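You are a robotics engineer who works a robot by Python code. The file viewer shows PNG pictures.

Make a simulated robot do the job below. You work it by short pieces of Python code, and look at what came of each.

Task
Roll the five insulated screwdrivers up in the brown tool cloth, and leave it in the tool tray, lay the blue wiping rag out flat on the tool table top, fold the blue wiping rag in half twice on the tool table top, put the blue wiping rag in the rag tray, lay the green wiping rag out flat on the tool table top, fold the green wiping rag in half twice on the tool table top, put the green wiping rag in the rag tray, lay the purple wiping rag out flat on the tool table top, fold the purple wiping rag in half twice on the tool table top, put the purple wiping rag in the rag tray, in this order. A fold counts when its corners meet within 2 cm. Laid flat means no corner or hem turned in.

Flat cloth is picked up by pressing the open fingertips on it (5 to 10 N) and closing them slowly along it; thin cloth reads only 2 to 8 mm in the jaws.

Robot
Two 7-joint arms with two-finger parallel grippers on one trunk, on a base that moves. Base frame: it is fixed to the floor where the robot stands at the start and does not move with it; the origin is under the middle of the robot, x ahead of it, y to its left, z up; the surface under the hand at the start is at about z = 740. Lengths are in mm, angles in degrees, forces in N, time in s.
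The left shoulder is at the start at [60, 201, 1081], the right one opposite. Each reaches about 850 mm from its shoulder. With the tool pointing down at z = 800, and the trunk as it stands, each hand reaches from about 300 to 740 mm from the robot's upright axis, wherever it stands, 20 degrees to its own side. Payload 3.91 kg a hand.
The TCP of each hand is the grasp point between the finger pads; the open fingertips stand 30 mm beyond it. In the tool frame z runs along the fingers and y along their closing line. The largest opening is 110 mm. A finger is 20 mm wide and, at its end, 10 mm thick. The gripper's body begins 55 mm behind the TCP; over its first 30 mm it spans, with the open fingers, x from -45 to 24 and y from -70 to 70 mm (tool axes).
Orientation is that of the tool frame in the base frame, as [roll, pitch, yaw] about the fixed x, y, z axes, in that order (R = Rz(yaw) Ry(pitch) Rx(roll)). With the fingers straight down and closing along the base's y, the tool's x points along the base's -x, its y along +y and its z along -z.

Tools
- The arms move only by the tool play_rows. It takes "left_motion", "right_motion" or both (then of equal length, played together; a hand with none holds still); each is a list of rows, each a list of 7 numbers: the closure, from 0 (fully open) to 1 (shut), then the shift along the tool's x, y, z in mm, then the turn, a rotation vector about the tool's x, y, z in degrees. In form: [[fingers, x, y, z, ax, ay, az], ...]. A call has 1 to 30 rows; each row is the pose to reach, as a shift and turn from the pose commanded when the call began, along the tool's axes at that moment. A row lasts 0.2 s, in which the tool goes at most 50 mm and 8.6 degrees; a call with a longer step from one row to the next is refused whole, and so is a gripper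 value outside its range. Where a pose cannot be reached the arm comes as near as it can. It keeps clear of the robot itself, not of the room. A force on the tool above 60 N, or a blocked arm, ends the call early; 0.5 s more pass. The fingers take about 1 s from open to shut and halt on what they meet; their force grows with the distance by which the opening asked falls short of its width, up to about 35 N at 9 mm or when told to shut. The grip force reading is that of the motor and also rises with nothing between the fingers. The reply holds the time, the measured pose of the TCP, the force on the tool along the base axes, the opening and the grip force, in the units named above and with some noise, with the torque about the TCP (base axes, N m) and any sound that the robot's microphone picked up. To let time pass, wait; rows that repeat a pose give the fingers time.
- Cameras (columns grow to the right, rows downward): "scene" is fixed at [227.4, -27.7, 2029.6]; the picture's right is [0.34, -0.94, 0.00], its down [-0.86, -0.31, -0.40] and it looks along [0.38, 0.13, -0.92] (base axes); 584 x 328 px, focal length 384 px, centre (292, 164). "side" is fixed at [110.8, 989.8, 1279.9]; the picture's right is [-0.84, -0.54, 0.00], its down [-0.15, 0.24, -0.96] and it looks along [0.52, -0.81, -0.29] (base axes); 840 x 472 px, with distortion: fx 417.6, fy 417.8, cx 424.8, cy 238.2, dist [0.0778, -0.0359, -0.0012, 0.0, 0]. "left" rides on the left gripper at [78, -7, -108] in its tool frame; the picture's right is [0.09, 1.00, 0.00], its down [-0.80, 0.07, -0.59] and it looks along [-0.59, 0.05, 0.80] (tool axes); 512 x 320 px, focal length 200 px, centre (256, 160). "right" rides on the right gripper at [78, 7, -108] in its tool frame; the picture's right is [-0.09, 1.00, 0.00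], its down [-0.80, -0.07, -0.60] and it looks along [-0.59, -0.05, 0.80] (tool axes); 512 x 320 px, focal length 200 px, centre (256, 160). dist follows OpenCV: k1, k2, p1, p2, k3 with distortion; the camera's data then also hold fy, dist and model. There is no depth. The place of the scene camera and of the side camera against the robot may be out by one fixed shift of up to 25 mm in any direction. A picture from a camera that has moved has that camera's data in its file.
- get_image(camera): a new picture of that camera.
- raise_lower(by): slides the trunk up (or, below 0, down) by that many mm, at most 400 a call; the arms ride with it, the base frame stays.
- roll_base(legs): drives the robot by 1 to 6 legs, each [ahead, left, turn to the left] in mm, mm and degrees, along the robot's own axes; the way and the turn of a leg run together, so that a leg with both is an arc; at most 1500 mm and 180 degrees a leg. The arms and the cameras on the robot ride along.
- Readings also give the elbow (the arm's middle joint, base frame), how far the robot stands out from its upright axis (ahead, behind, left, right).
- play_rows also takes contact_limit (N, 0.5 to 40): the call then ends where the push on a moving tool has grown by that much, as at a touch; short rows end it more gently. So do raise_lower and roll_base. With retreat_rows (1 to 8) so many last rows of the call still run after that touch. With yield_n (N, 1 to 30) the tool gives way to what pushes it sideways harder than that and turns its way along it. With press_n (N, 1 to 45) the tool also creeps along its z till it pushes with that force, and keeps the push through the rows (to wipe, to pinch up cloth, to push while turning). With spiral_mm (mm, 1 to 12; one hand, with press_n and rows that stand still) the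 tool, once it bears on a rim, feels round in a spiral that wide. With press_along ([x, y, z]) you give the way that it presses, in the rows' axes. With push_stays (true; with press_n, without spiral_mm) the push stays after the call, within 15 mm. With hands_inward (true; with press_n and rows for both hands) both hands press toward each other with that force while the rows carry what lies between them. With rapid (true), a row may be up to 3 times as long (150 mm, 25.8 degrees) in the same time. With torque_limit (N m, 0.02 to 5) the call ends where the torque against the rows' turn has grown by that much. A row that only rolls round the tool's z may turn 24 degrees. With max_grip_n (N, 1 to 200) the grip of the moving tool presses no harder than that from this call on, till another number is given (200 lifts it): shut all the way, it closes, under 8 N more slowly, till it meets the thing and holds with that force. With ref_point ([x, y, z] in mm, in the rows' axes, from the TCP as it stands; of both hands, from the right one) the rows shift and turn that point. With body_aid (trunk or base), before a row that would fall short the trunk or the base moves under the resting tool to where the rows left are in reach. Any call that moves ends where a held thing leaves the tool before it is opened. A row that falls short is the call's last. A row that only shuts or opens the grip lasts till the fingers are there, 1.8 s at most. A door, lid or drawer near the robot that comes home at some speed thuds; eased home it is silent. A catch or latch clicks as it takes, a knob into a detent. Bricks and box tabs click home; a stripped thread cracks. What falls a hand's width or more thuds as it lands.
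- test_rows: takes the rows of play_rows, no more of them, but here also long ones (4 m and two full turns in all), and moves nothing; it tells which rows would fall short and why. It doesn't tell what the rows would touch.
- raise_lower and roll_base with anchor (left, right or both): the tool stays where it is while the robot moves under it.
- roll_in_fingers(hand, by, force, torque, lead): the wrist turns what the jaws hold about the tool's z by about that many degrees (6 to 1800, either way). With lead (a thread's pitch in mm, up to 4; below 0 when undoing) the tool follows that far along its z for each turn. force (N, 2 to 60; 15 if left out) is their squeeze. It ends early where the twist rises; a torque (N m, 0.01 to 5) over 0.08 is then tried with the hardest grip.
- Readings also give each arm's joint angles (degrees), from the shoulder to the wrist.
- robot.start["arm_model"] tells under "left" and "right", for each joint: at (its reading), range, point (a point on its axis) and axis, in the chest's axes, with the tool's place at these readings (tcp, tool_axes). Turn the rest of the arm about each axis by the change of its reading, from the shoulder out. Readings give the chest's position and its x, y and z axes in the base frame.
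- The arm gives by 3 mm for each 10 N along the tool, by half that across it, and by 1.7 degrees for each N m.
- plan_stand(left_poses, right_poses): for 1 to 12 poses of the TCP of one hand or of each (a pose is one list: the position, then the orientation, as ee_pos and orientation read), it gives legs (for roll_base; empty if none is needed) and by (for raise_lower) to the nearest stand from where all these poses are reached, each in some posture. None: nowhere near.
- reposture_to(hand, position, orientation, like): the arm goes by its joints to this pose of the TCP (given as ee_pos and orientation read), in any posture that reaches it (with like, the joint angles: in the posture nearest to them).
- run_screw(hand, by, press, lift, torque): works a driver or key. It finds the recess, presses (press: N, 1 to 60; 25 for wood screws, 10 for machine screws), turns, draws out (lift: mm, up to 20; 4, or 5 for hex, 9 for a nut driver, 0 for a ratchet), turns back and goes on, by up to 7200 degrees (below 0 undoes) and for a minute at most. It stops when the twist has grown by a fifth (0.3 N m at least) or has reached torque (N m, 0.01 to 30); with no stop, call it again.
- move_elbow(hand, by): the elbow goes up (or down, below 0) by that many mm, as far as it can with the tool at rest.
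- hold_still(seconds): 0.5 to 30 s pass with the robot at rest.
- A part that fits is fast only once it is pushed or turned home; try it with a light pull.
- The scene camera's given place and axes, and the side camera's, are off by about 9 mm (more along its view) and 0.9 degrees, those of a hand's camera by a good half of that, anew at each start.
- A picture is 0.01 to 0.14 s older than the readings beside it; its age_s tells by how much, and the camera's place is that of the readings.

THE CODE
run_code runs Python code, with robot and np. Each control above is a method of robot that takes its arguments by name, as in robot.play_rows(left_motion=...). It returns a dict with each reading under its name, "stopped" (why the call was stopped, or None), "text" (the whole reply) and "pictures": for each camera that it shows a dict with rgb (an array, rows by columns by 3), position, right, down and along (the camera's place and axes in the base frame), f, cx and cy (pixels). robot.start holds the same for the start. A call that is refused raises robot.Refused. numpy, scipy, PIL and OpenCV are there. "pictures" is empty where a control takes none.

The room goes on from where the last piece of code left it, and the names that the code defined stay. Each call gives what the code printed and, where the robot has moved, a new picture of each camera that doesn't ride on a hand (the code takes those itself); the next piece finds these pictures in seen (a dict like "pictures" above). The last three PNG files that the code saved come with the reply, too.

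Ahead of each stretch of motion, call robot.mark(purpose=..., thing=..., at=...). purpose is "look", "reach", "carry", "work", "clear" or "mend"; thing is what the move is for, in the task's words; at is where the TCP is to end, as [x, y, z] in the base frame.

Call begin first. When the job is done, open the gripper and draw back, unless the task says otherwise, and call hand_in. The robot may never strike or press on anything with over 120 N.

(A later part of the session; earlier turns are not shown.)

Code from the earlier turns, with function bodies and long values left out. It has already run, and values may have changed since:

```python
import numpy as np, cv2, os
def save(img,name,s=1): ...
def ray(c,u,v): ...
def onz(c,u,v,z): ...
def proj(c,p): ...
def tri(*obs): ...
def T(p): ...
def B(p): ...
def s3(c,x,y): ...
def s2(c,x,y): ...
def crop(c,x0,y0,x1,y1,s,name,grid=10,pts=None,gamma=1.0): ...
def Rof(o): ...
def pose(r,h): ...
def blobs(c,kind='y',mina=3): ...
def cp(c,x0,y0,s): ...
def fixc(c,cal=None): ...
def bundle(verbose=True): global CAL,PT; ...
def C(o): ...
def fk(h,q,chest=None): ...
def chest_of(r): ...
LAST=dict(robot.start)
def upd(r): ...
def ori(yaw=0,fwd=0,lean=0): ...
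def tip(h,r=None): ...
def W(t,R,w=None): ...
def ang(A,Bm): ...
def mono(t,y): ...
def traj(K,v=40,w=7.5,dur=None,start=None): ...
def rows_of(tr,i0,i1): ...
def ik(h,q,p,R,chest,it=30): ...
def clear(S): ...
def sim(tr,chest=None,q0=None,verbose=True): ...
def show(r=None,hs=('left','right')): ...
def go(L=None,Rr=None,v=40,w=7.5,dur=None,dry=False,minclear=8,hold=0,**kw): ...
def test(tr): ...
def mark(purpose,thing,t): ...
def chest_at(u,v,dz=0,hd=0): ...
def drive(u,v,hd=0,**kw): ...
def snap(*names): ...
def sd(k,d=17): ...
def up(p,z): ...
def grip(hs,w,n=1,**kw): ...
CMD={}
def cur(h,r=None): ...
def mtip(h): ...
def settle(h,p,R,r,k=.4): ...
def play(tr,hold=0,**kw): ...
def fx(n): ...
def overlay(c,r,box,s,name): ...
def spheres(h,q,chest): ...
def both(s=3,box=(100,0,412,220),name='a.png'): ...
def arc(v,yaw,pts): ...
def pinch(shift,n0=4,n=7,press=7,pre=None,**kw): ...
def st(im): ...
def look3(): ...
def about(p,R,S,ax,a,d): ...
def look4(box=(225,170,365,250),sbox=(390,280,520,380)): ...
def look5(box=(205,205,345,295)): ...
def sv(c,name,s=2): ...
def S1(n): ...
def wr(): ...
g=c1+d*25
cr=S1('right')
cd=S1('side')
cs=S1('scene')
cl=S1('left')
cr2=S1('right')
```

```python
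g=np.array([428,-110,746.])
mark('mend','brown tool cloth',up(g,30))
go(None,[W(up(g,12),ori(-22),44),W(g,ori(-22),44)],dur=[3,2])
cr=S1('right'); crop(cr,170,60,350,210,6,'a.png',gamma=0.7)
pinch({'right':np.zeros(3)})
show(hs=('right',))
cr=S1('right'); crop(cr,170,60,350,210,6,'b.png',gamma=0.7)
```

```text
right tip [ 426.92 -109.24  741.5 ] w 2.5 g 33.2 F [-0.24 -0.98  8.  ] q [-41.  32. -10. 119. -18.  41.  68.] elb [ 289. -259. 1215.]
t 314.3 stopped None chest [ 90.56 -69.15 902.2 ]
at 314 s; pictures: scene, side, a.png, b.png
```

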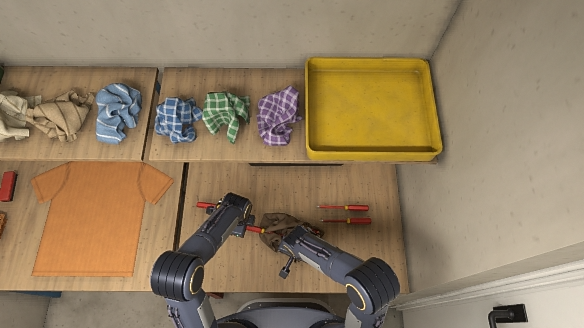

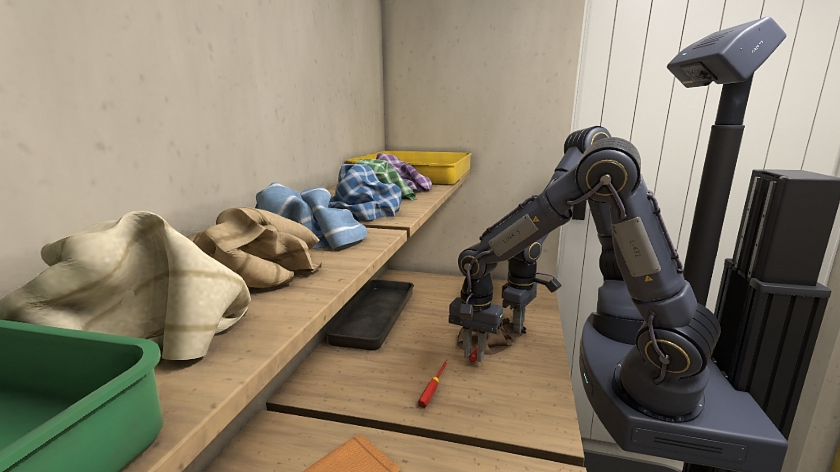

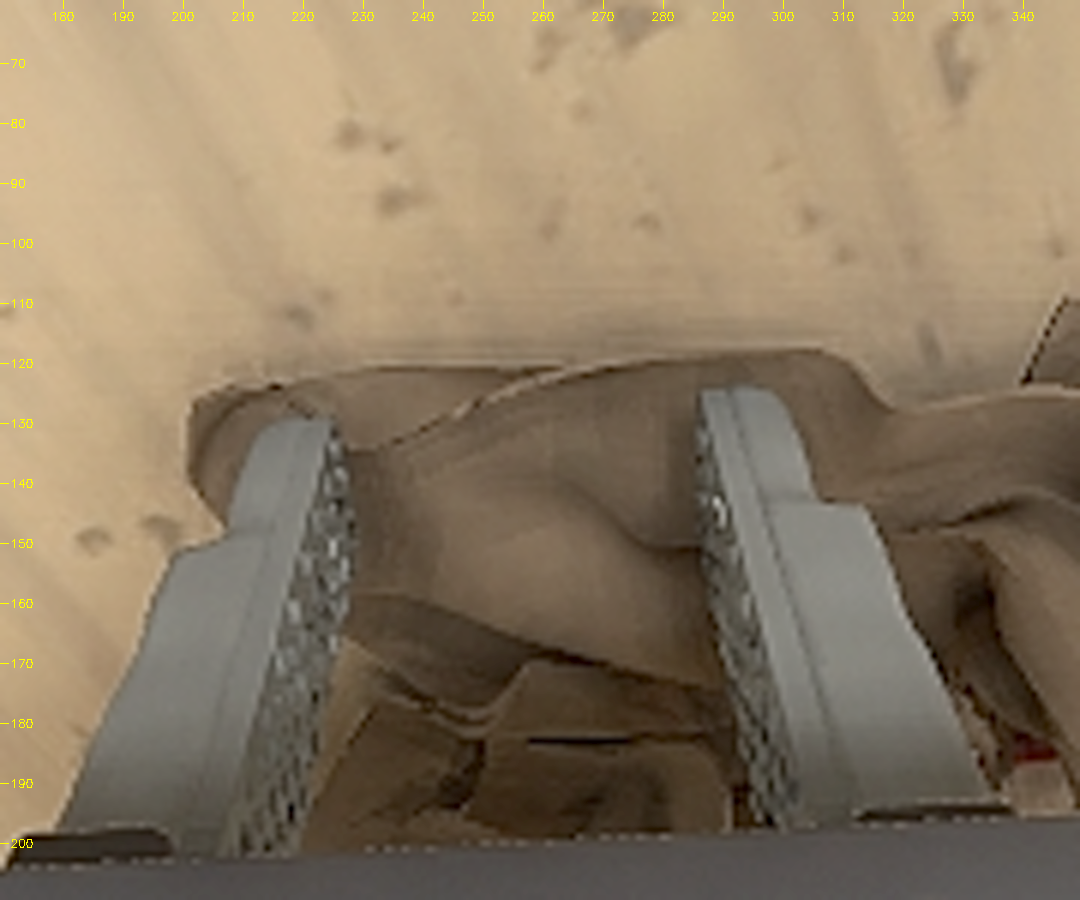

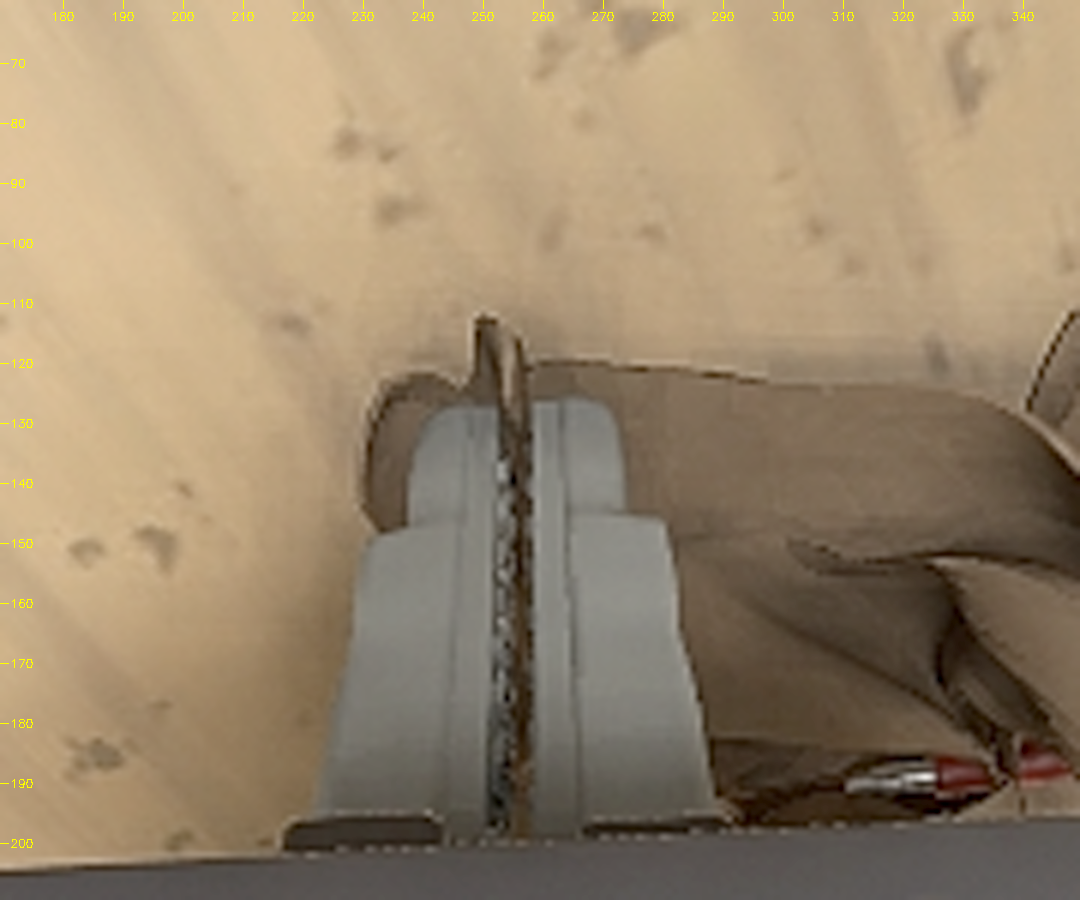

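```python
CMD['left']=cur('left',LAST); CMD['right']=cur('right',LAST)
mark('mend','insulated screwdriver',[532,118,790])
go([W([524,80,760],ori(78-180)),W([532,118,762],ori(77-180))],[W([428,-120,758],ori(-18)),W([432,-185,762],ori(-10))],dur=[3,12],contact_limit=20)
show()
cs=S1('scene'); crop(cs,185,185,385,285,7,'b.png',gamma=0.8)
cr=S1('right'); crop(cr,170,60,500,240,4,'a.png',gamma=0.7)
```

```text
STOPPED stopped in row 8 (right hand): the force on the tool changed by as much as was asked; the commanded pose now lies on the row's line, as far along as the tool got
TEXT ["stopped in row 8 (right hand): the force on the tool changed by as much as was asked; the commanded pose now lies on the row's line, as far along as the tool got"]
left tip [522.82  81.68 761.71] w 19.9 g 34.5 F [-3.14 -8.22 -0.3 ] q [-26.  30. -19. 106. -12.  49. -85.] elb [ 299.  162. 1199.]
right tip [ 434.71 -130.5   762.62] w 2.5 g 33.4 F [ 3.93  8.37 -0.6 ] q [-36.  26.  -9. 121. -19.  43.  58.] elb [ 270. -292. 1217.]
t 316.8 stopped stopped in row 8 (right hand): the force on the tool changed by as much as was asked; the commanded pose now lies on the row's line, as far along as the tool got chest [ 90.66 -69.18 902.2 ]
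at 319 s; pictures: scene, side, b.png, a.png
```

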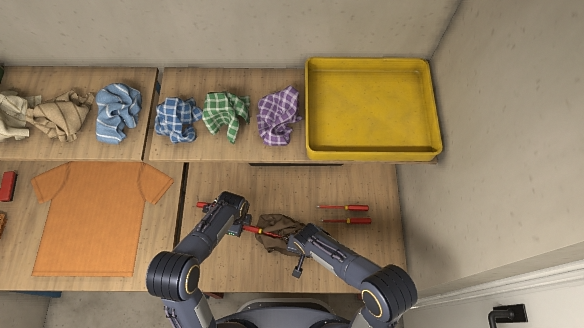

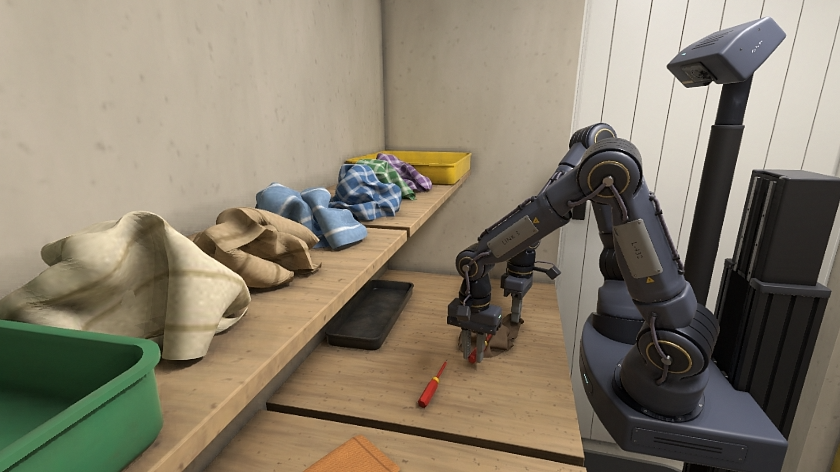

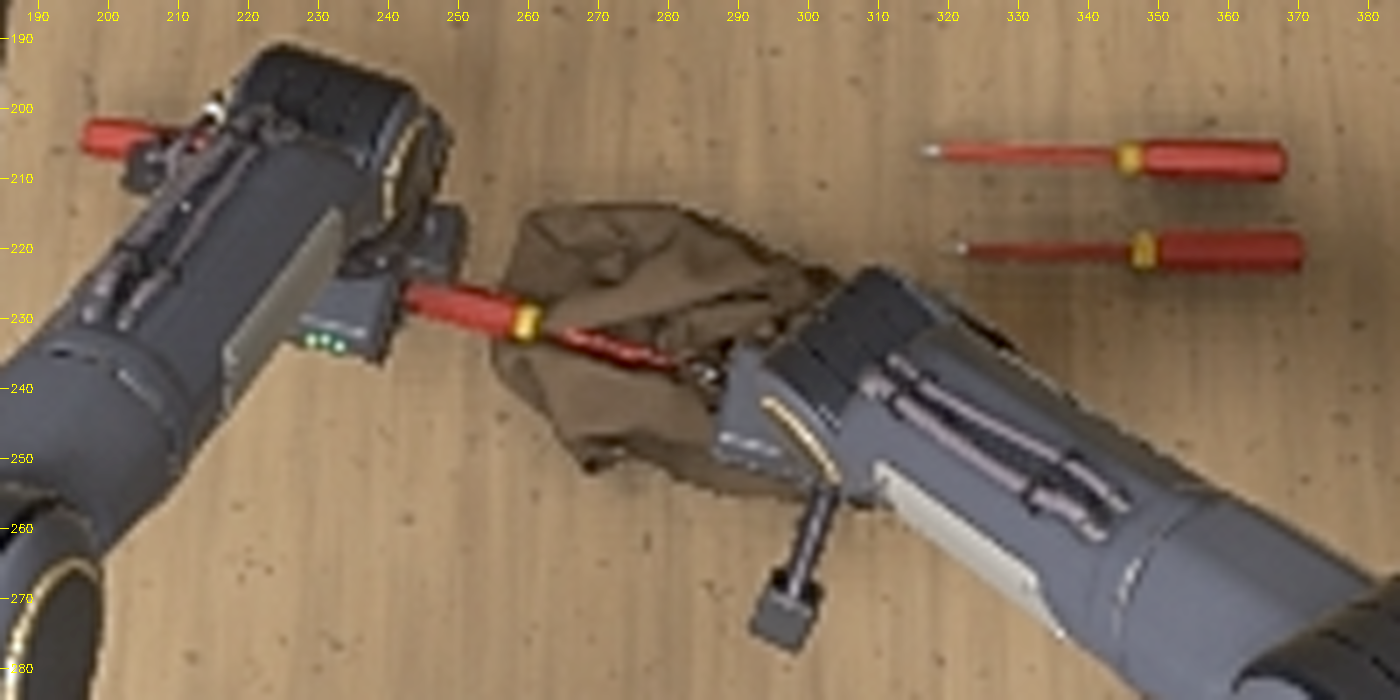

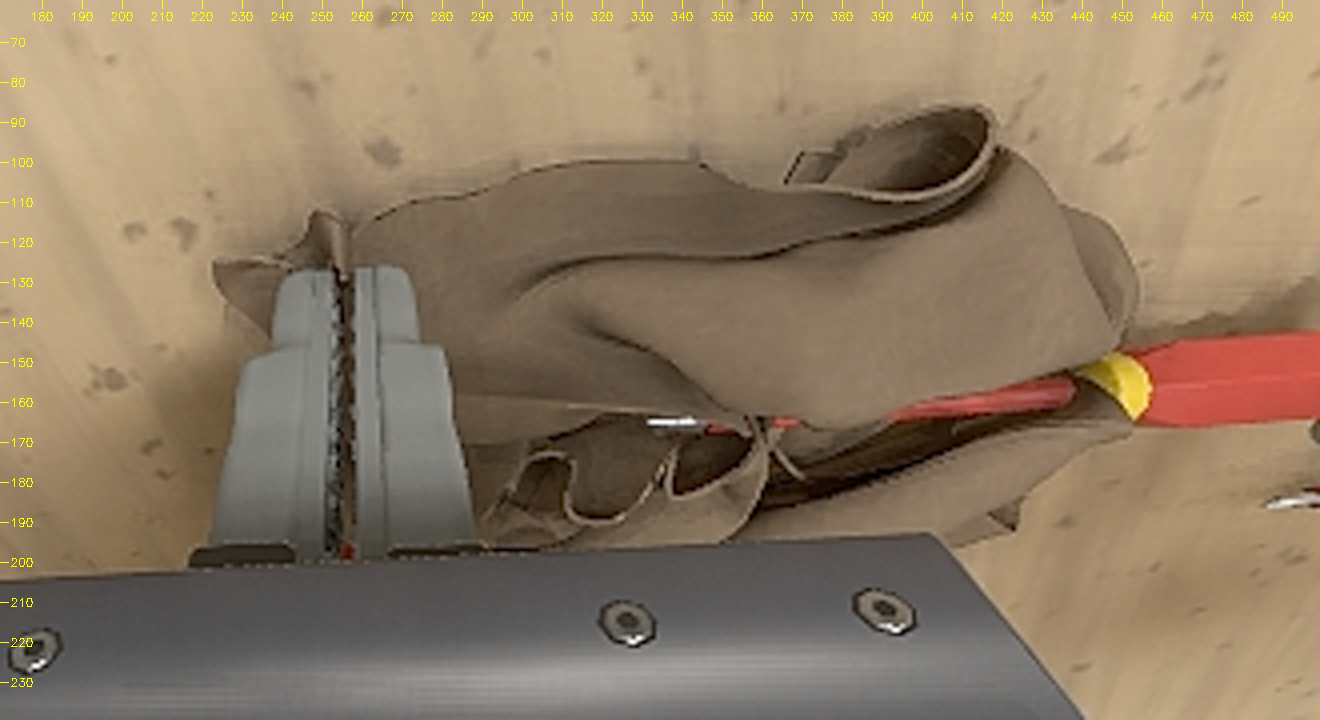

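```python
ims=[S1('right') for i in range(4)]
c=dict(ims[0]); c['rgb']=np.mean([i['rgb'].astype(float) for i in ims],0).astype(np.uint8)
crop(c,320,140,400,200,16,'a.png',gamma=0.7)
for x,y in [(331,165),(344,165),(359,166),(438,157)]: print(T(onz(c,x,y,765)))
print(LAST['text'])
```

```text
[477.08 -77.34 765.  ]
[480.99 -66.81 765.  ]
[486.67 -54.61 765.  ]
[500.14   9.42 765.  ]
time: 316.8
left_ee_pos: [465.2, 252.8, 791.7]
left_orientation: [-179.9, 1.2, 96.4]
left_wrist_force: [-0.2, -8.8, -0.3]
left_moment: [-0.27, -0.03, -0.16]
left_width: 19.9
left_grasp_force: 34.5
left_joint angles: [-26.3, 30.3, -18.6, 106.4, -12.4, 49.0, -85.2]
left_elbow: [227.7, 253.2, 1199.0]
right_ee_pos: [453.1, 21.6, 792.6]
right_orientation: [177.9, 0.6, -174.4]
right_wrist_force: [0.9, 9.2, -0.6]
right_moment: [0.17, 0.02, 0.08]
right_width: 2.5
right_grasp_force: 33.4
right_joint angles: [-36.4, 26.2, -8.7, 120.6, -19.0, 42.9, 57.5]
right_elbow: [352.1, -185.0, 1216.8]
left joints allow a turn about the tool's z of: [110.0, -320.0]
right joints allow a turn about the tool's z of: [190.0, -270.0]
trunk travel left (down, up): [-345.0, 245.0]
robot x, y, heading: [107.3, -36.3, 19.9]
stands out: [495.0, 287.0, 295.0, 298.0]
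chest position: [108.6, -34.8, 902.2]
chest axes: [[0.9398, 0.3417, -0.0008], [-0.3417, 0.9398, -0.0001], [0.0008, 0.0004, 1.0]]
stopped in row 8 (right hand): the force on the tool changed by as much as was asked; the commanded pose now lies on the row's line, as far along as the tool got
at 324 s; pictures: a.png
```

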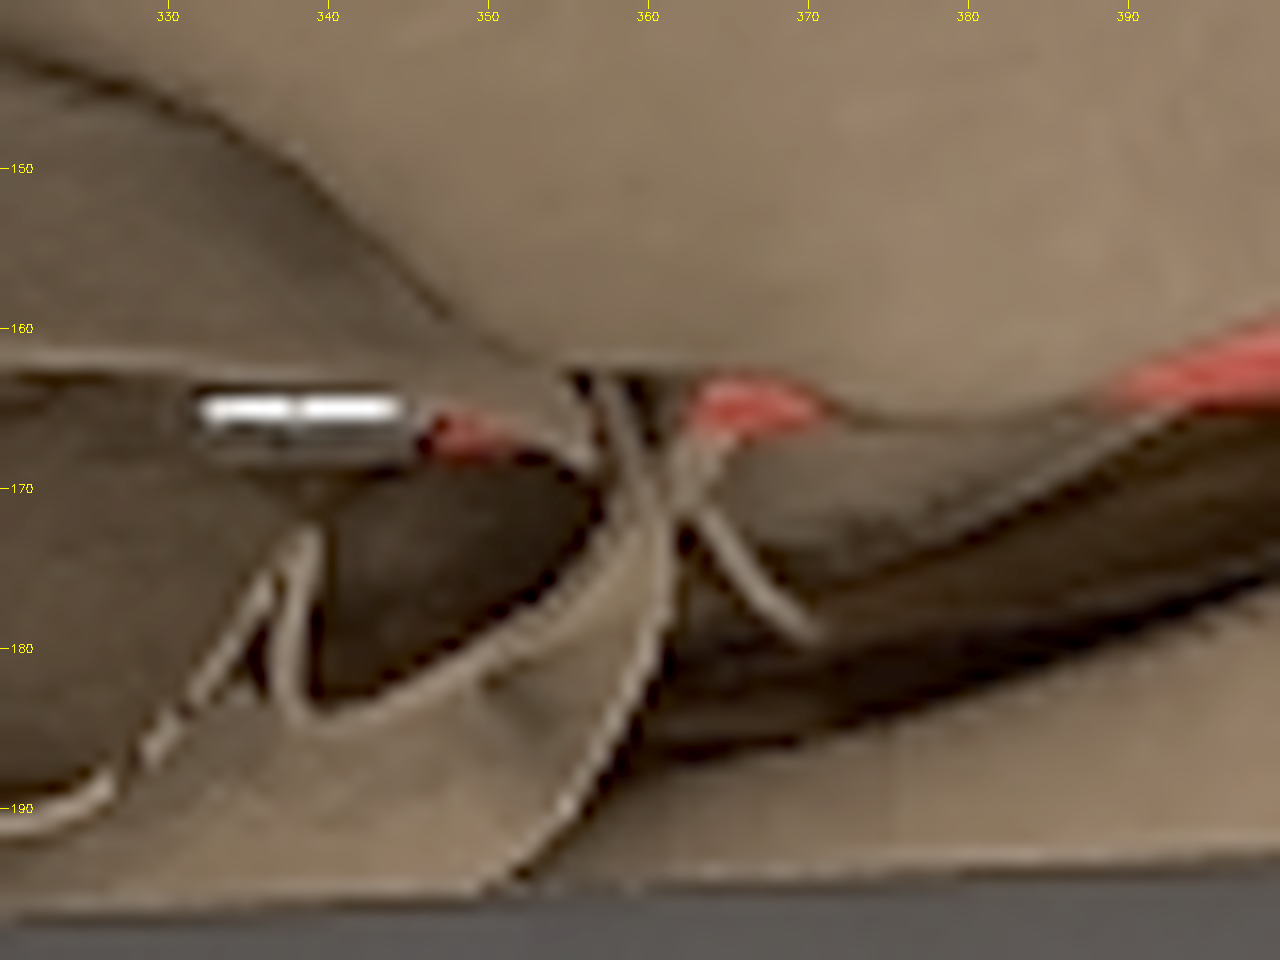

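```python
from scipy.spatial.transform import Rotation as Rot
CMD['left']=cur('left',LAST); CMD['right']=cur('right',LAST)
def twist(h,seq,a,lift=0):
    t0=tip(h); R0=cur(h,LAST)[1]; S=t0+np.array([0,0,5.])
    K=[]
    for deg,d in seq:
        Q=Rot.from_rotvec(a*np.radians(deg)).as_matrix()
        K.append(W(S+Q@(t0-S)+a*d+np.array([0,0,lift]),Q@R0))
    return K
a=np.array([np.cos(np.radians(73)),np.sin(np.radians(73)),0])
K=twist('left',[(30,5),(-30,12),(0,17)],a)
go(K,None,w=8,dry=True)
mark('mend','insulated screwdriver',up(tip('left')+a*17,30))
go(K,None,w=8)
show()
cr=S1('right'); crop(cr,240,90,500,220,5,'a.png',gamma=0.7)
```

```text
sim left rows 18 clear (48, 'fore-shelf', 5) ikerr 0.2 q [-23.  30. -17. 106. -13.  50. -87.] elbow [ 303.  173. 1199.]
 arms (110, 'body/body', 2)
left tip [526.74  93.43 761.61] w 19.9 g 34.3 F [ -8.7  -20.89  -0.3 ] q [-23.  30. -17. 106. -13.  50. -87.] elb [ 306.  172. 1200.]
right tip [ 437.56 -124.89  761.44] w 2.6 g 34.4 F [ 8.56 21.37 -0.4 ] q [-36.  26.  -8. 120. -19.  42.  57.] elb [ 272. -292. 1215.]
t 328.7 stopped None chest [ 90.69 -69.09 901.8 ]
at 329 s; pictures: scene, side, a.png
```

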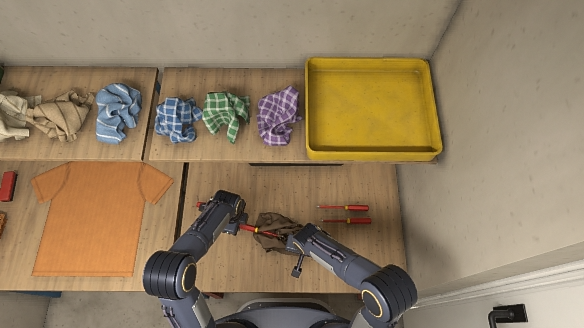

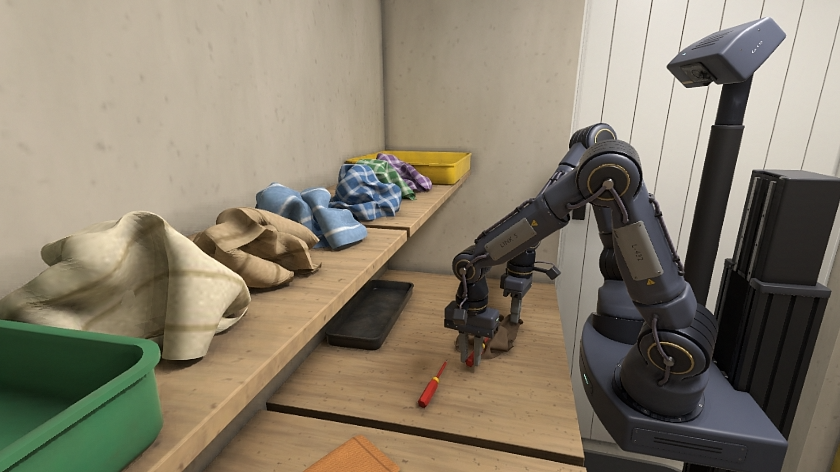

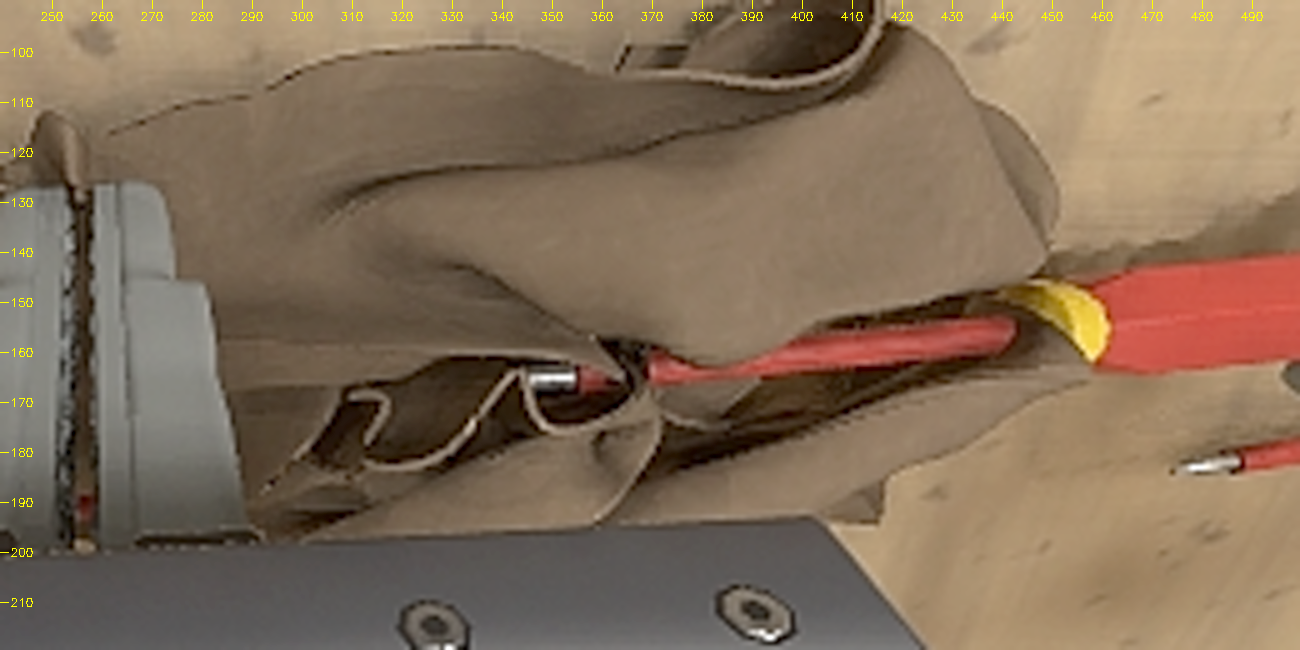

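```python
def twist(h,seq,a,lift=0):
    p0,R0=CMD[h][0],CMD[h][1]; t0=p0+R0[:,2]*30; S=t0+np.array([0,0,5.])
    K=[]
    for deg,d in seq:
        Q=Rot.from_rotvec(a*np.radians(deg)).as_matrix()
        K.append(W(S+Q@(t0-S)+a*d+np.array([0,0,lift]),Q@R0))
    return K
print(CMD['left'][0])
a=np.array([np.cos(np.radians(71)),np.sin(np.radians(71)),0])
K=twist('left',[(35,5),(-35,10),(35,14),(0,16)],a)
mark('mend','insulated screwdriver',up(tip('left')+a*16,30))
go(K,None,w=8)
show()
cr=S1('right'); crop(cr,240,90,500,220,5,'a.png',gamma=0.7)
```

```text
[527.99  98.54 791.7 ]
left tip [530.36 106.26 760.21] w 19.4 g 35.5 F [-10.15 -23.77   1.1 ] q [-20.  30. -16. 105. -14.  50. -88.] elb [ 306.  180. 1202.]
right tip [ 437.55 -123.97  762.45] w 3.0 g 34.7 F [ 9.94 22.57 -0.3 ] q [-36.  26.  -8. 120. -19.  42.  57.] elb [ 272. -292. 1215.]
t 336.8 stopped None chest [ 90.69 -69.09 902.  ]
at 338 s; pictures: scene, side, a.png
```

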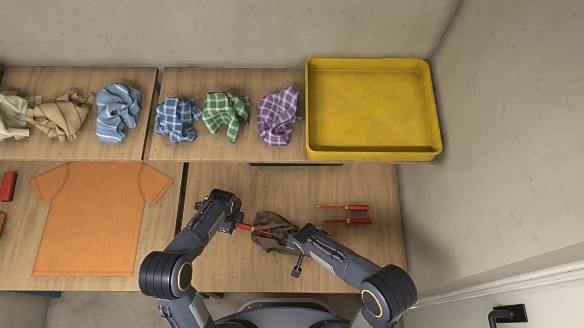

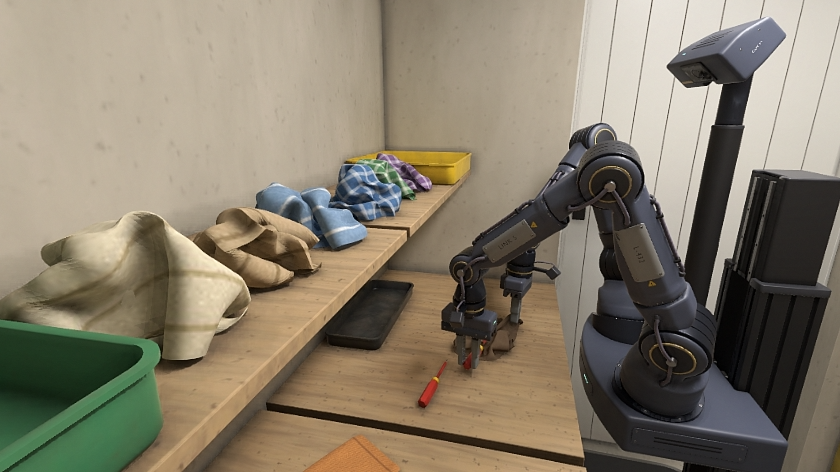

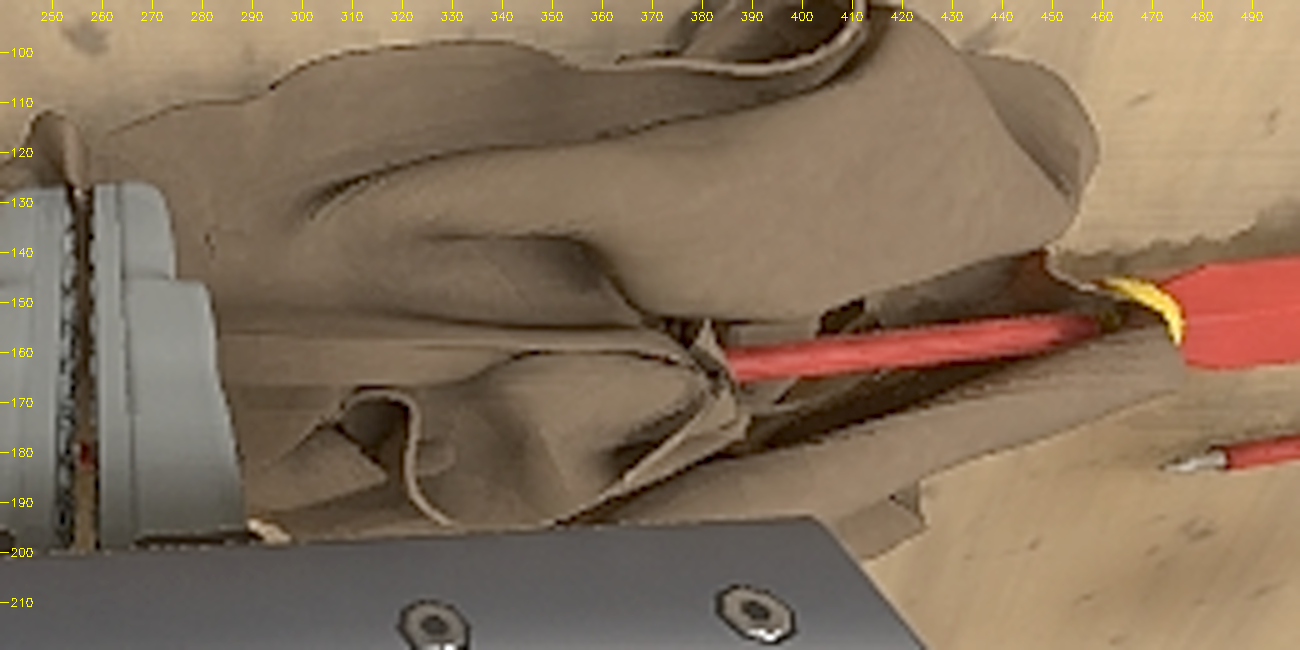

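```python
K=twist('left',[(0,30)],a)
mark('mend','insulated screwdriver',up(tip('left')+a*30,30))
go(K,None,v=3,contact_limit=18)
show()
cr=S1('right'); crop(cr,240,90,500,220,5,'a.png',gamma=0.7)
cl=S1('left'); crop(cl,190,90,330,210,6,'b.png',gamma=0.7)
```

```text
left tip [544.9  144.86 760.3 ] w 19.4 g 35.1 F [0.1  0.28 0.1 ] q [-16.  30. -17. 103. -15.  50. -92.] elb [ 307.  188. 1194.]
right tip [ 433.82 -133.87  760.31] w 2.5 g 32.6 F [-0.33  0.86 -0.7 ] q [-37.  26.  -9. 121. -19.  43.  58.] elb [ 272. -292. 1218.]
t 340.7 stopped None chest [ 90.69 -69.09 902.  ]
at 342 s; pictures: scene, side, a.png, b.png
```

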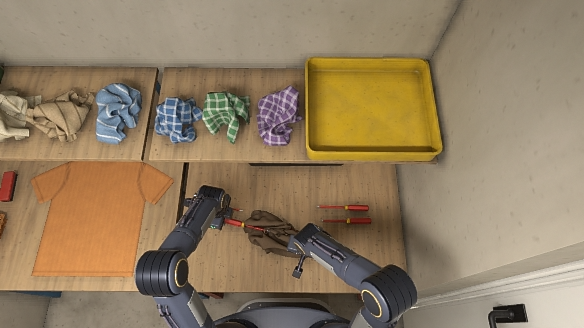

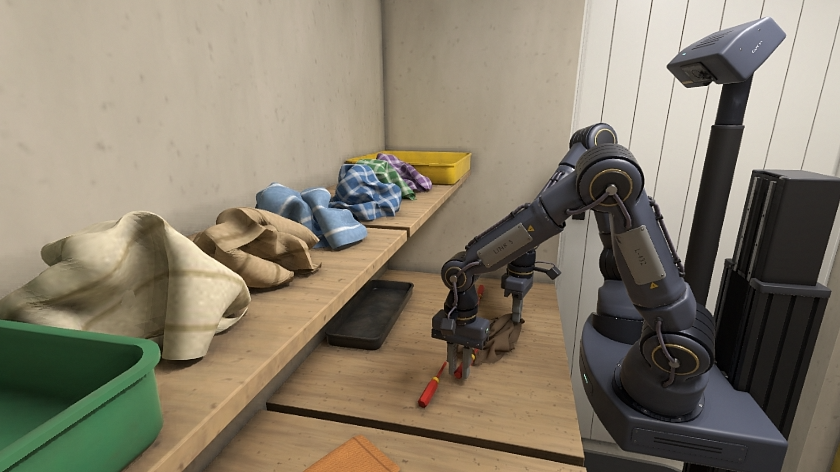

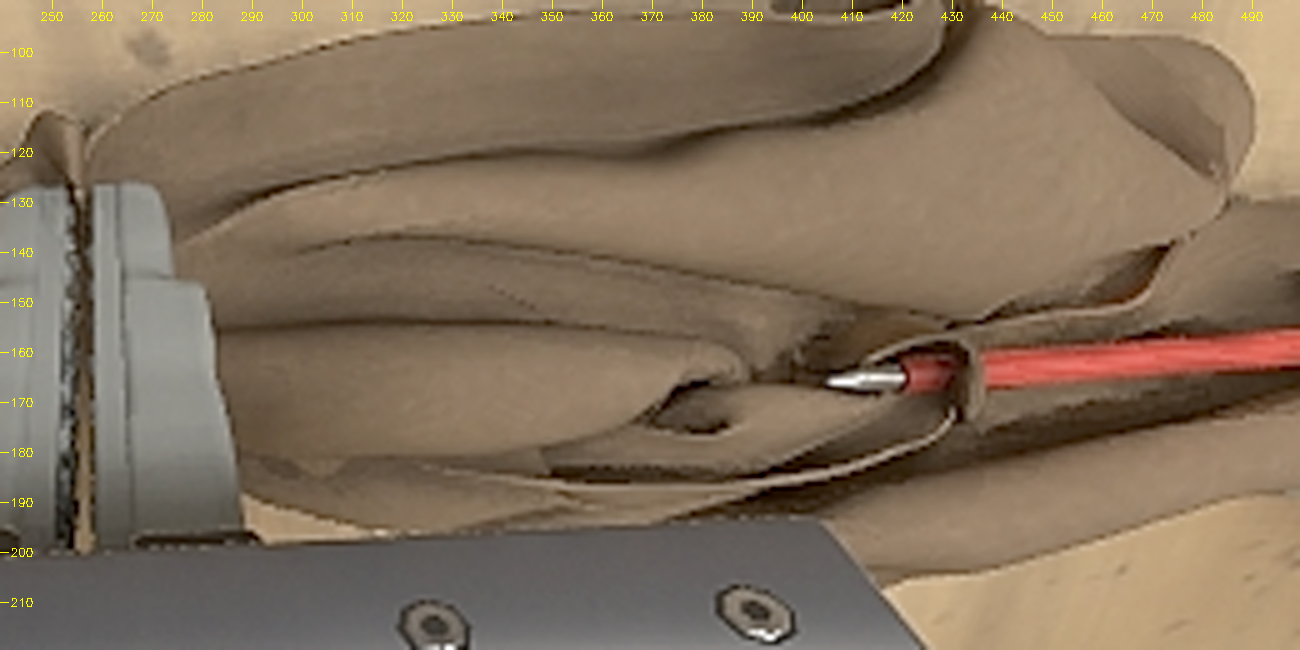

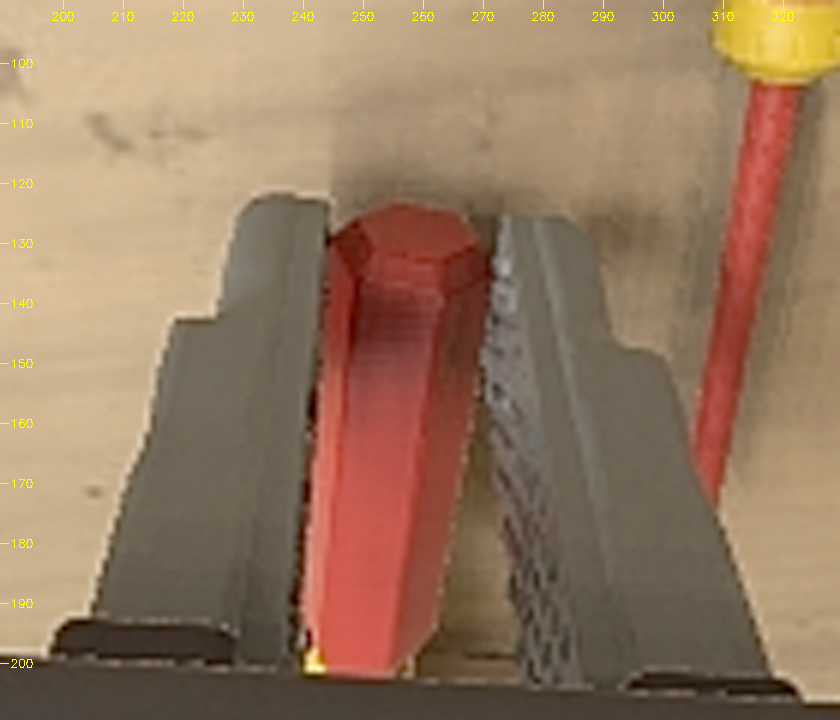

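```python
CMD['left']=cur('left',LAST); CMD['right']=cur('right',LAST)
mark('mend','insulated screwdriver',[540,235,810])
go([W([540,235,780],ori(80-180))],[W([425,-215,765],ori(-5))],v=8,contact_limit=20)
show()
cs=S1('scene'); crop(cs,185,185,385,285,7,'b.png',gamma=0.8)
cr=S1('right'); crop(cr,200,70,512,240,4,'a.png',gamma=0.7)
```

```text
left tip [540.5  233.92 781.7 ] w 19.4 g 35.4 F [-0.07 -3.48 -0.7 ] q [  -8.   24.  -21.  100.  -14.   54. -103.] elb [ 287.  223. 1197.]
right tip [ 425.6  -212.49  764.4 ] w 2.5 g 32.5 F [0.73 3.24 0.7 ] q [-27.  18. -11. 126. -23.  45.  40.] elb [ 240. -336. 1216.]
t 347.7 stopped None chest [ 90.69 -69.09 903.  ]
at 350 s; pictures: scene, side, b.png, a.png
```

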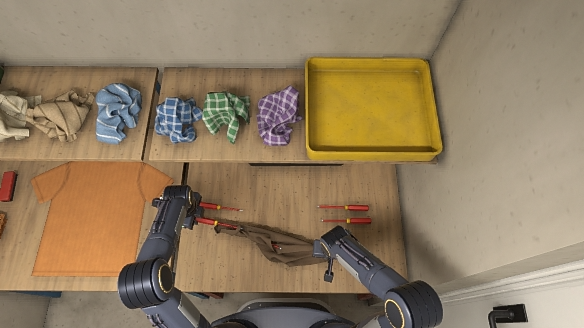

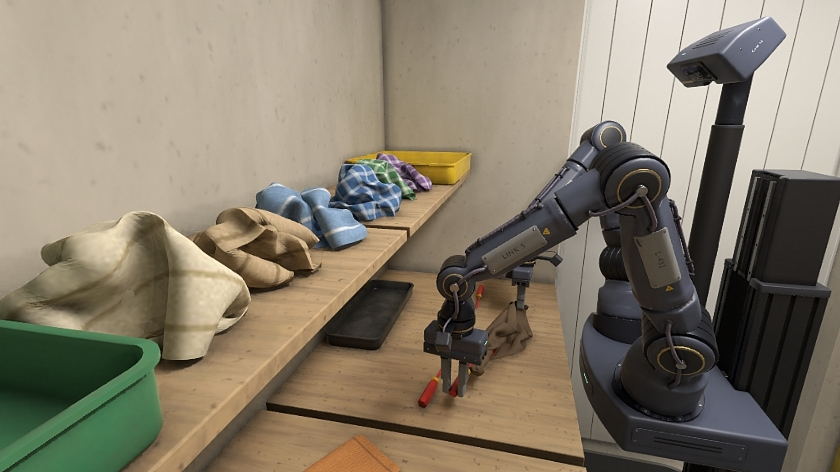

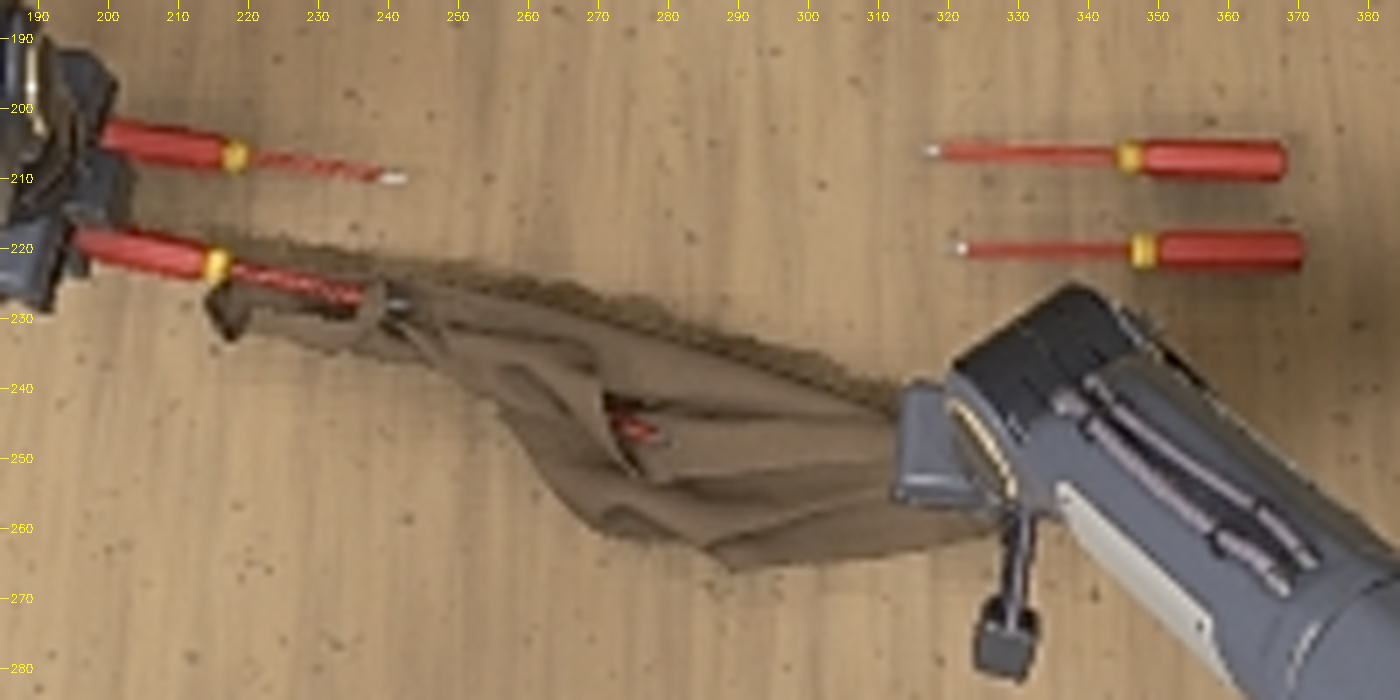

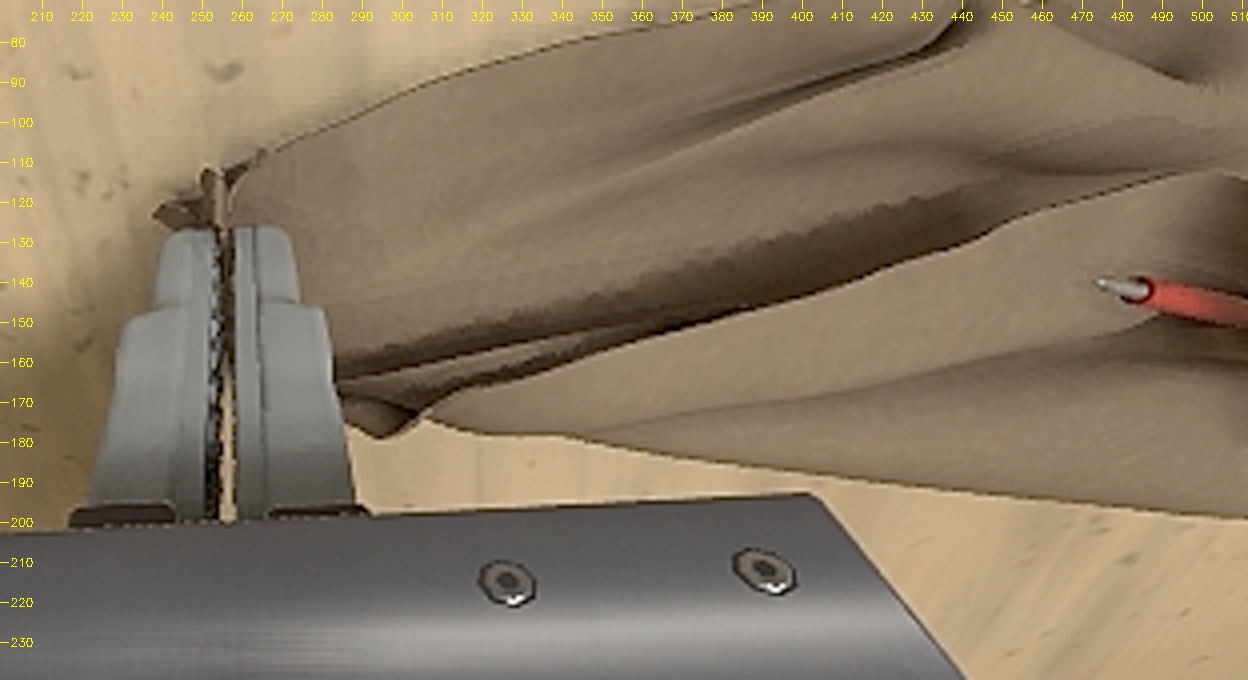

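```python
CMD['right']=cur('right',LAST)
mark('mend','brown tool cloth',[412,-270,792])
go(None,[W([412,-270,762],ori(-5))],v=4,contact_limit=36)
show()
cs=S1('scene'); crop(cs,185,185,385,285,7,'b.png',gamma=0.8)
```

```text
left tip [537.17 223.59 779.31] w 19.4 g 34.9 F [ -5.8  -24.36   0.3 ] q [  -8.   25.  -20.  100.  -12.   55. -104.] elb [ 289.  221. 1197.]
right tip [ 414.1  -264.32  763.91] w 2.7 g 34.7 F [ 5.26 24.34  0.4 ] q [-20.  11. -14. 130. -24.  44.  29.] elb [ 214. -364. 1220.]
t 353.8 stopped None chest [ 90.56 -69.15 903.  ]
at 355 s; pictures: scene, side, b.png
```

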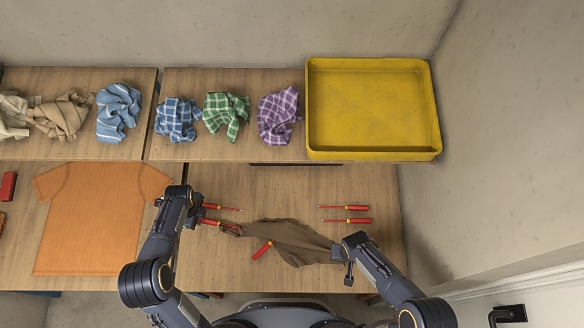

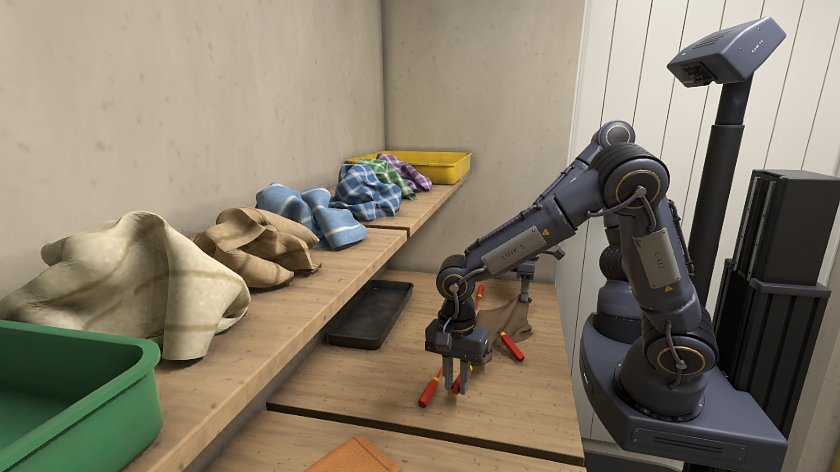

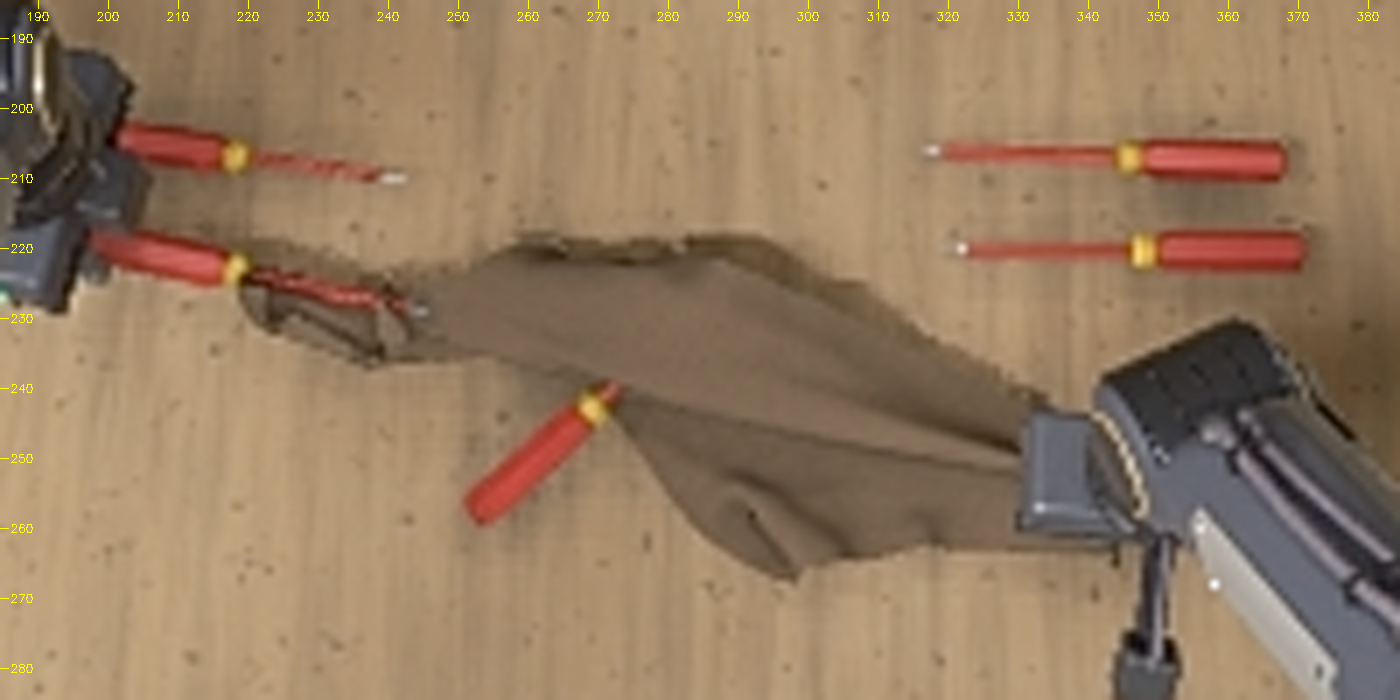

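```python
mark('mend','brown tool cloth',[405,-300,792])
go(None,[W([405,-300,762],ori(-5))],v=3,contact_limit=20)
show()
cs=S1('scene'); crop(cs,185,185,385,285,7,'b.png',gamma=0.8)
```

```text
left tip [539.83 232.14 779.9 ] w 19.4 g 34.4 F [-1.41 -5.44 -0.8 ] q [  -8.   25.  -21.  100.  -14.   54. -103.] elb [ 285.  220. 1194.]
right tip [ 404.09 -299.98  763.4 ] w 2.4 g 33.8 F [1.2  4.88 0.5 ] q [-17.   8. -17. 131. -26.  45.  24.] elb [ 198. -372. 1219.]
t 358.3 stopped None chest [ 90.66 -69.18 903.  ]
at 359 s; pictures: scene, side, b.png
```

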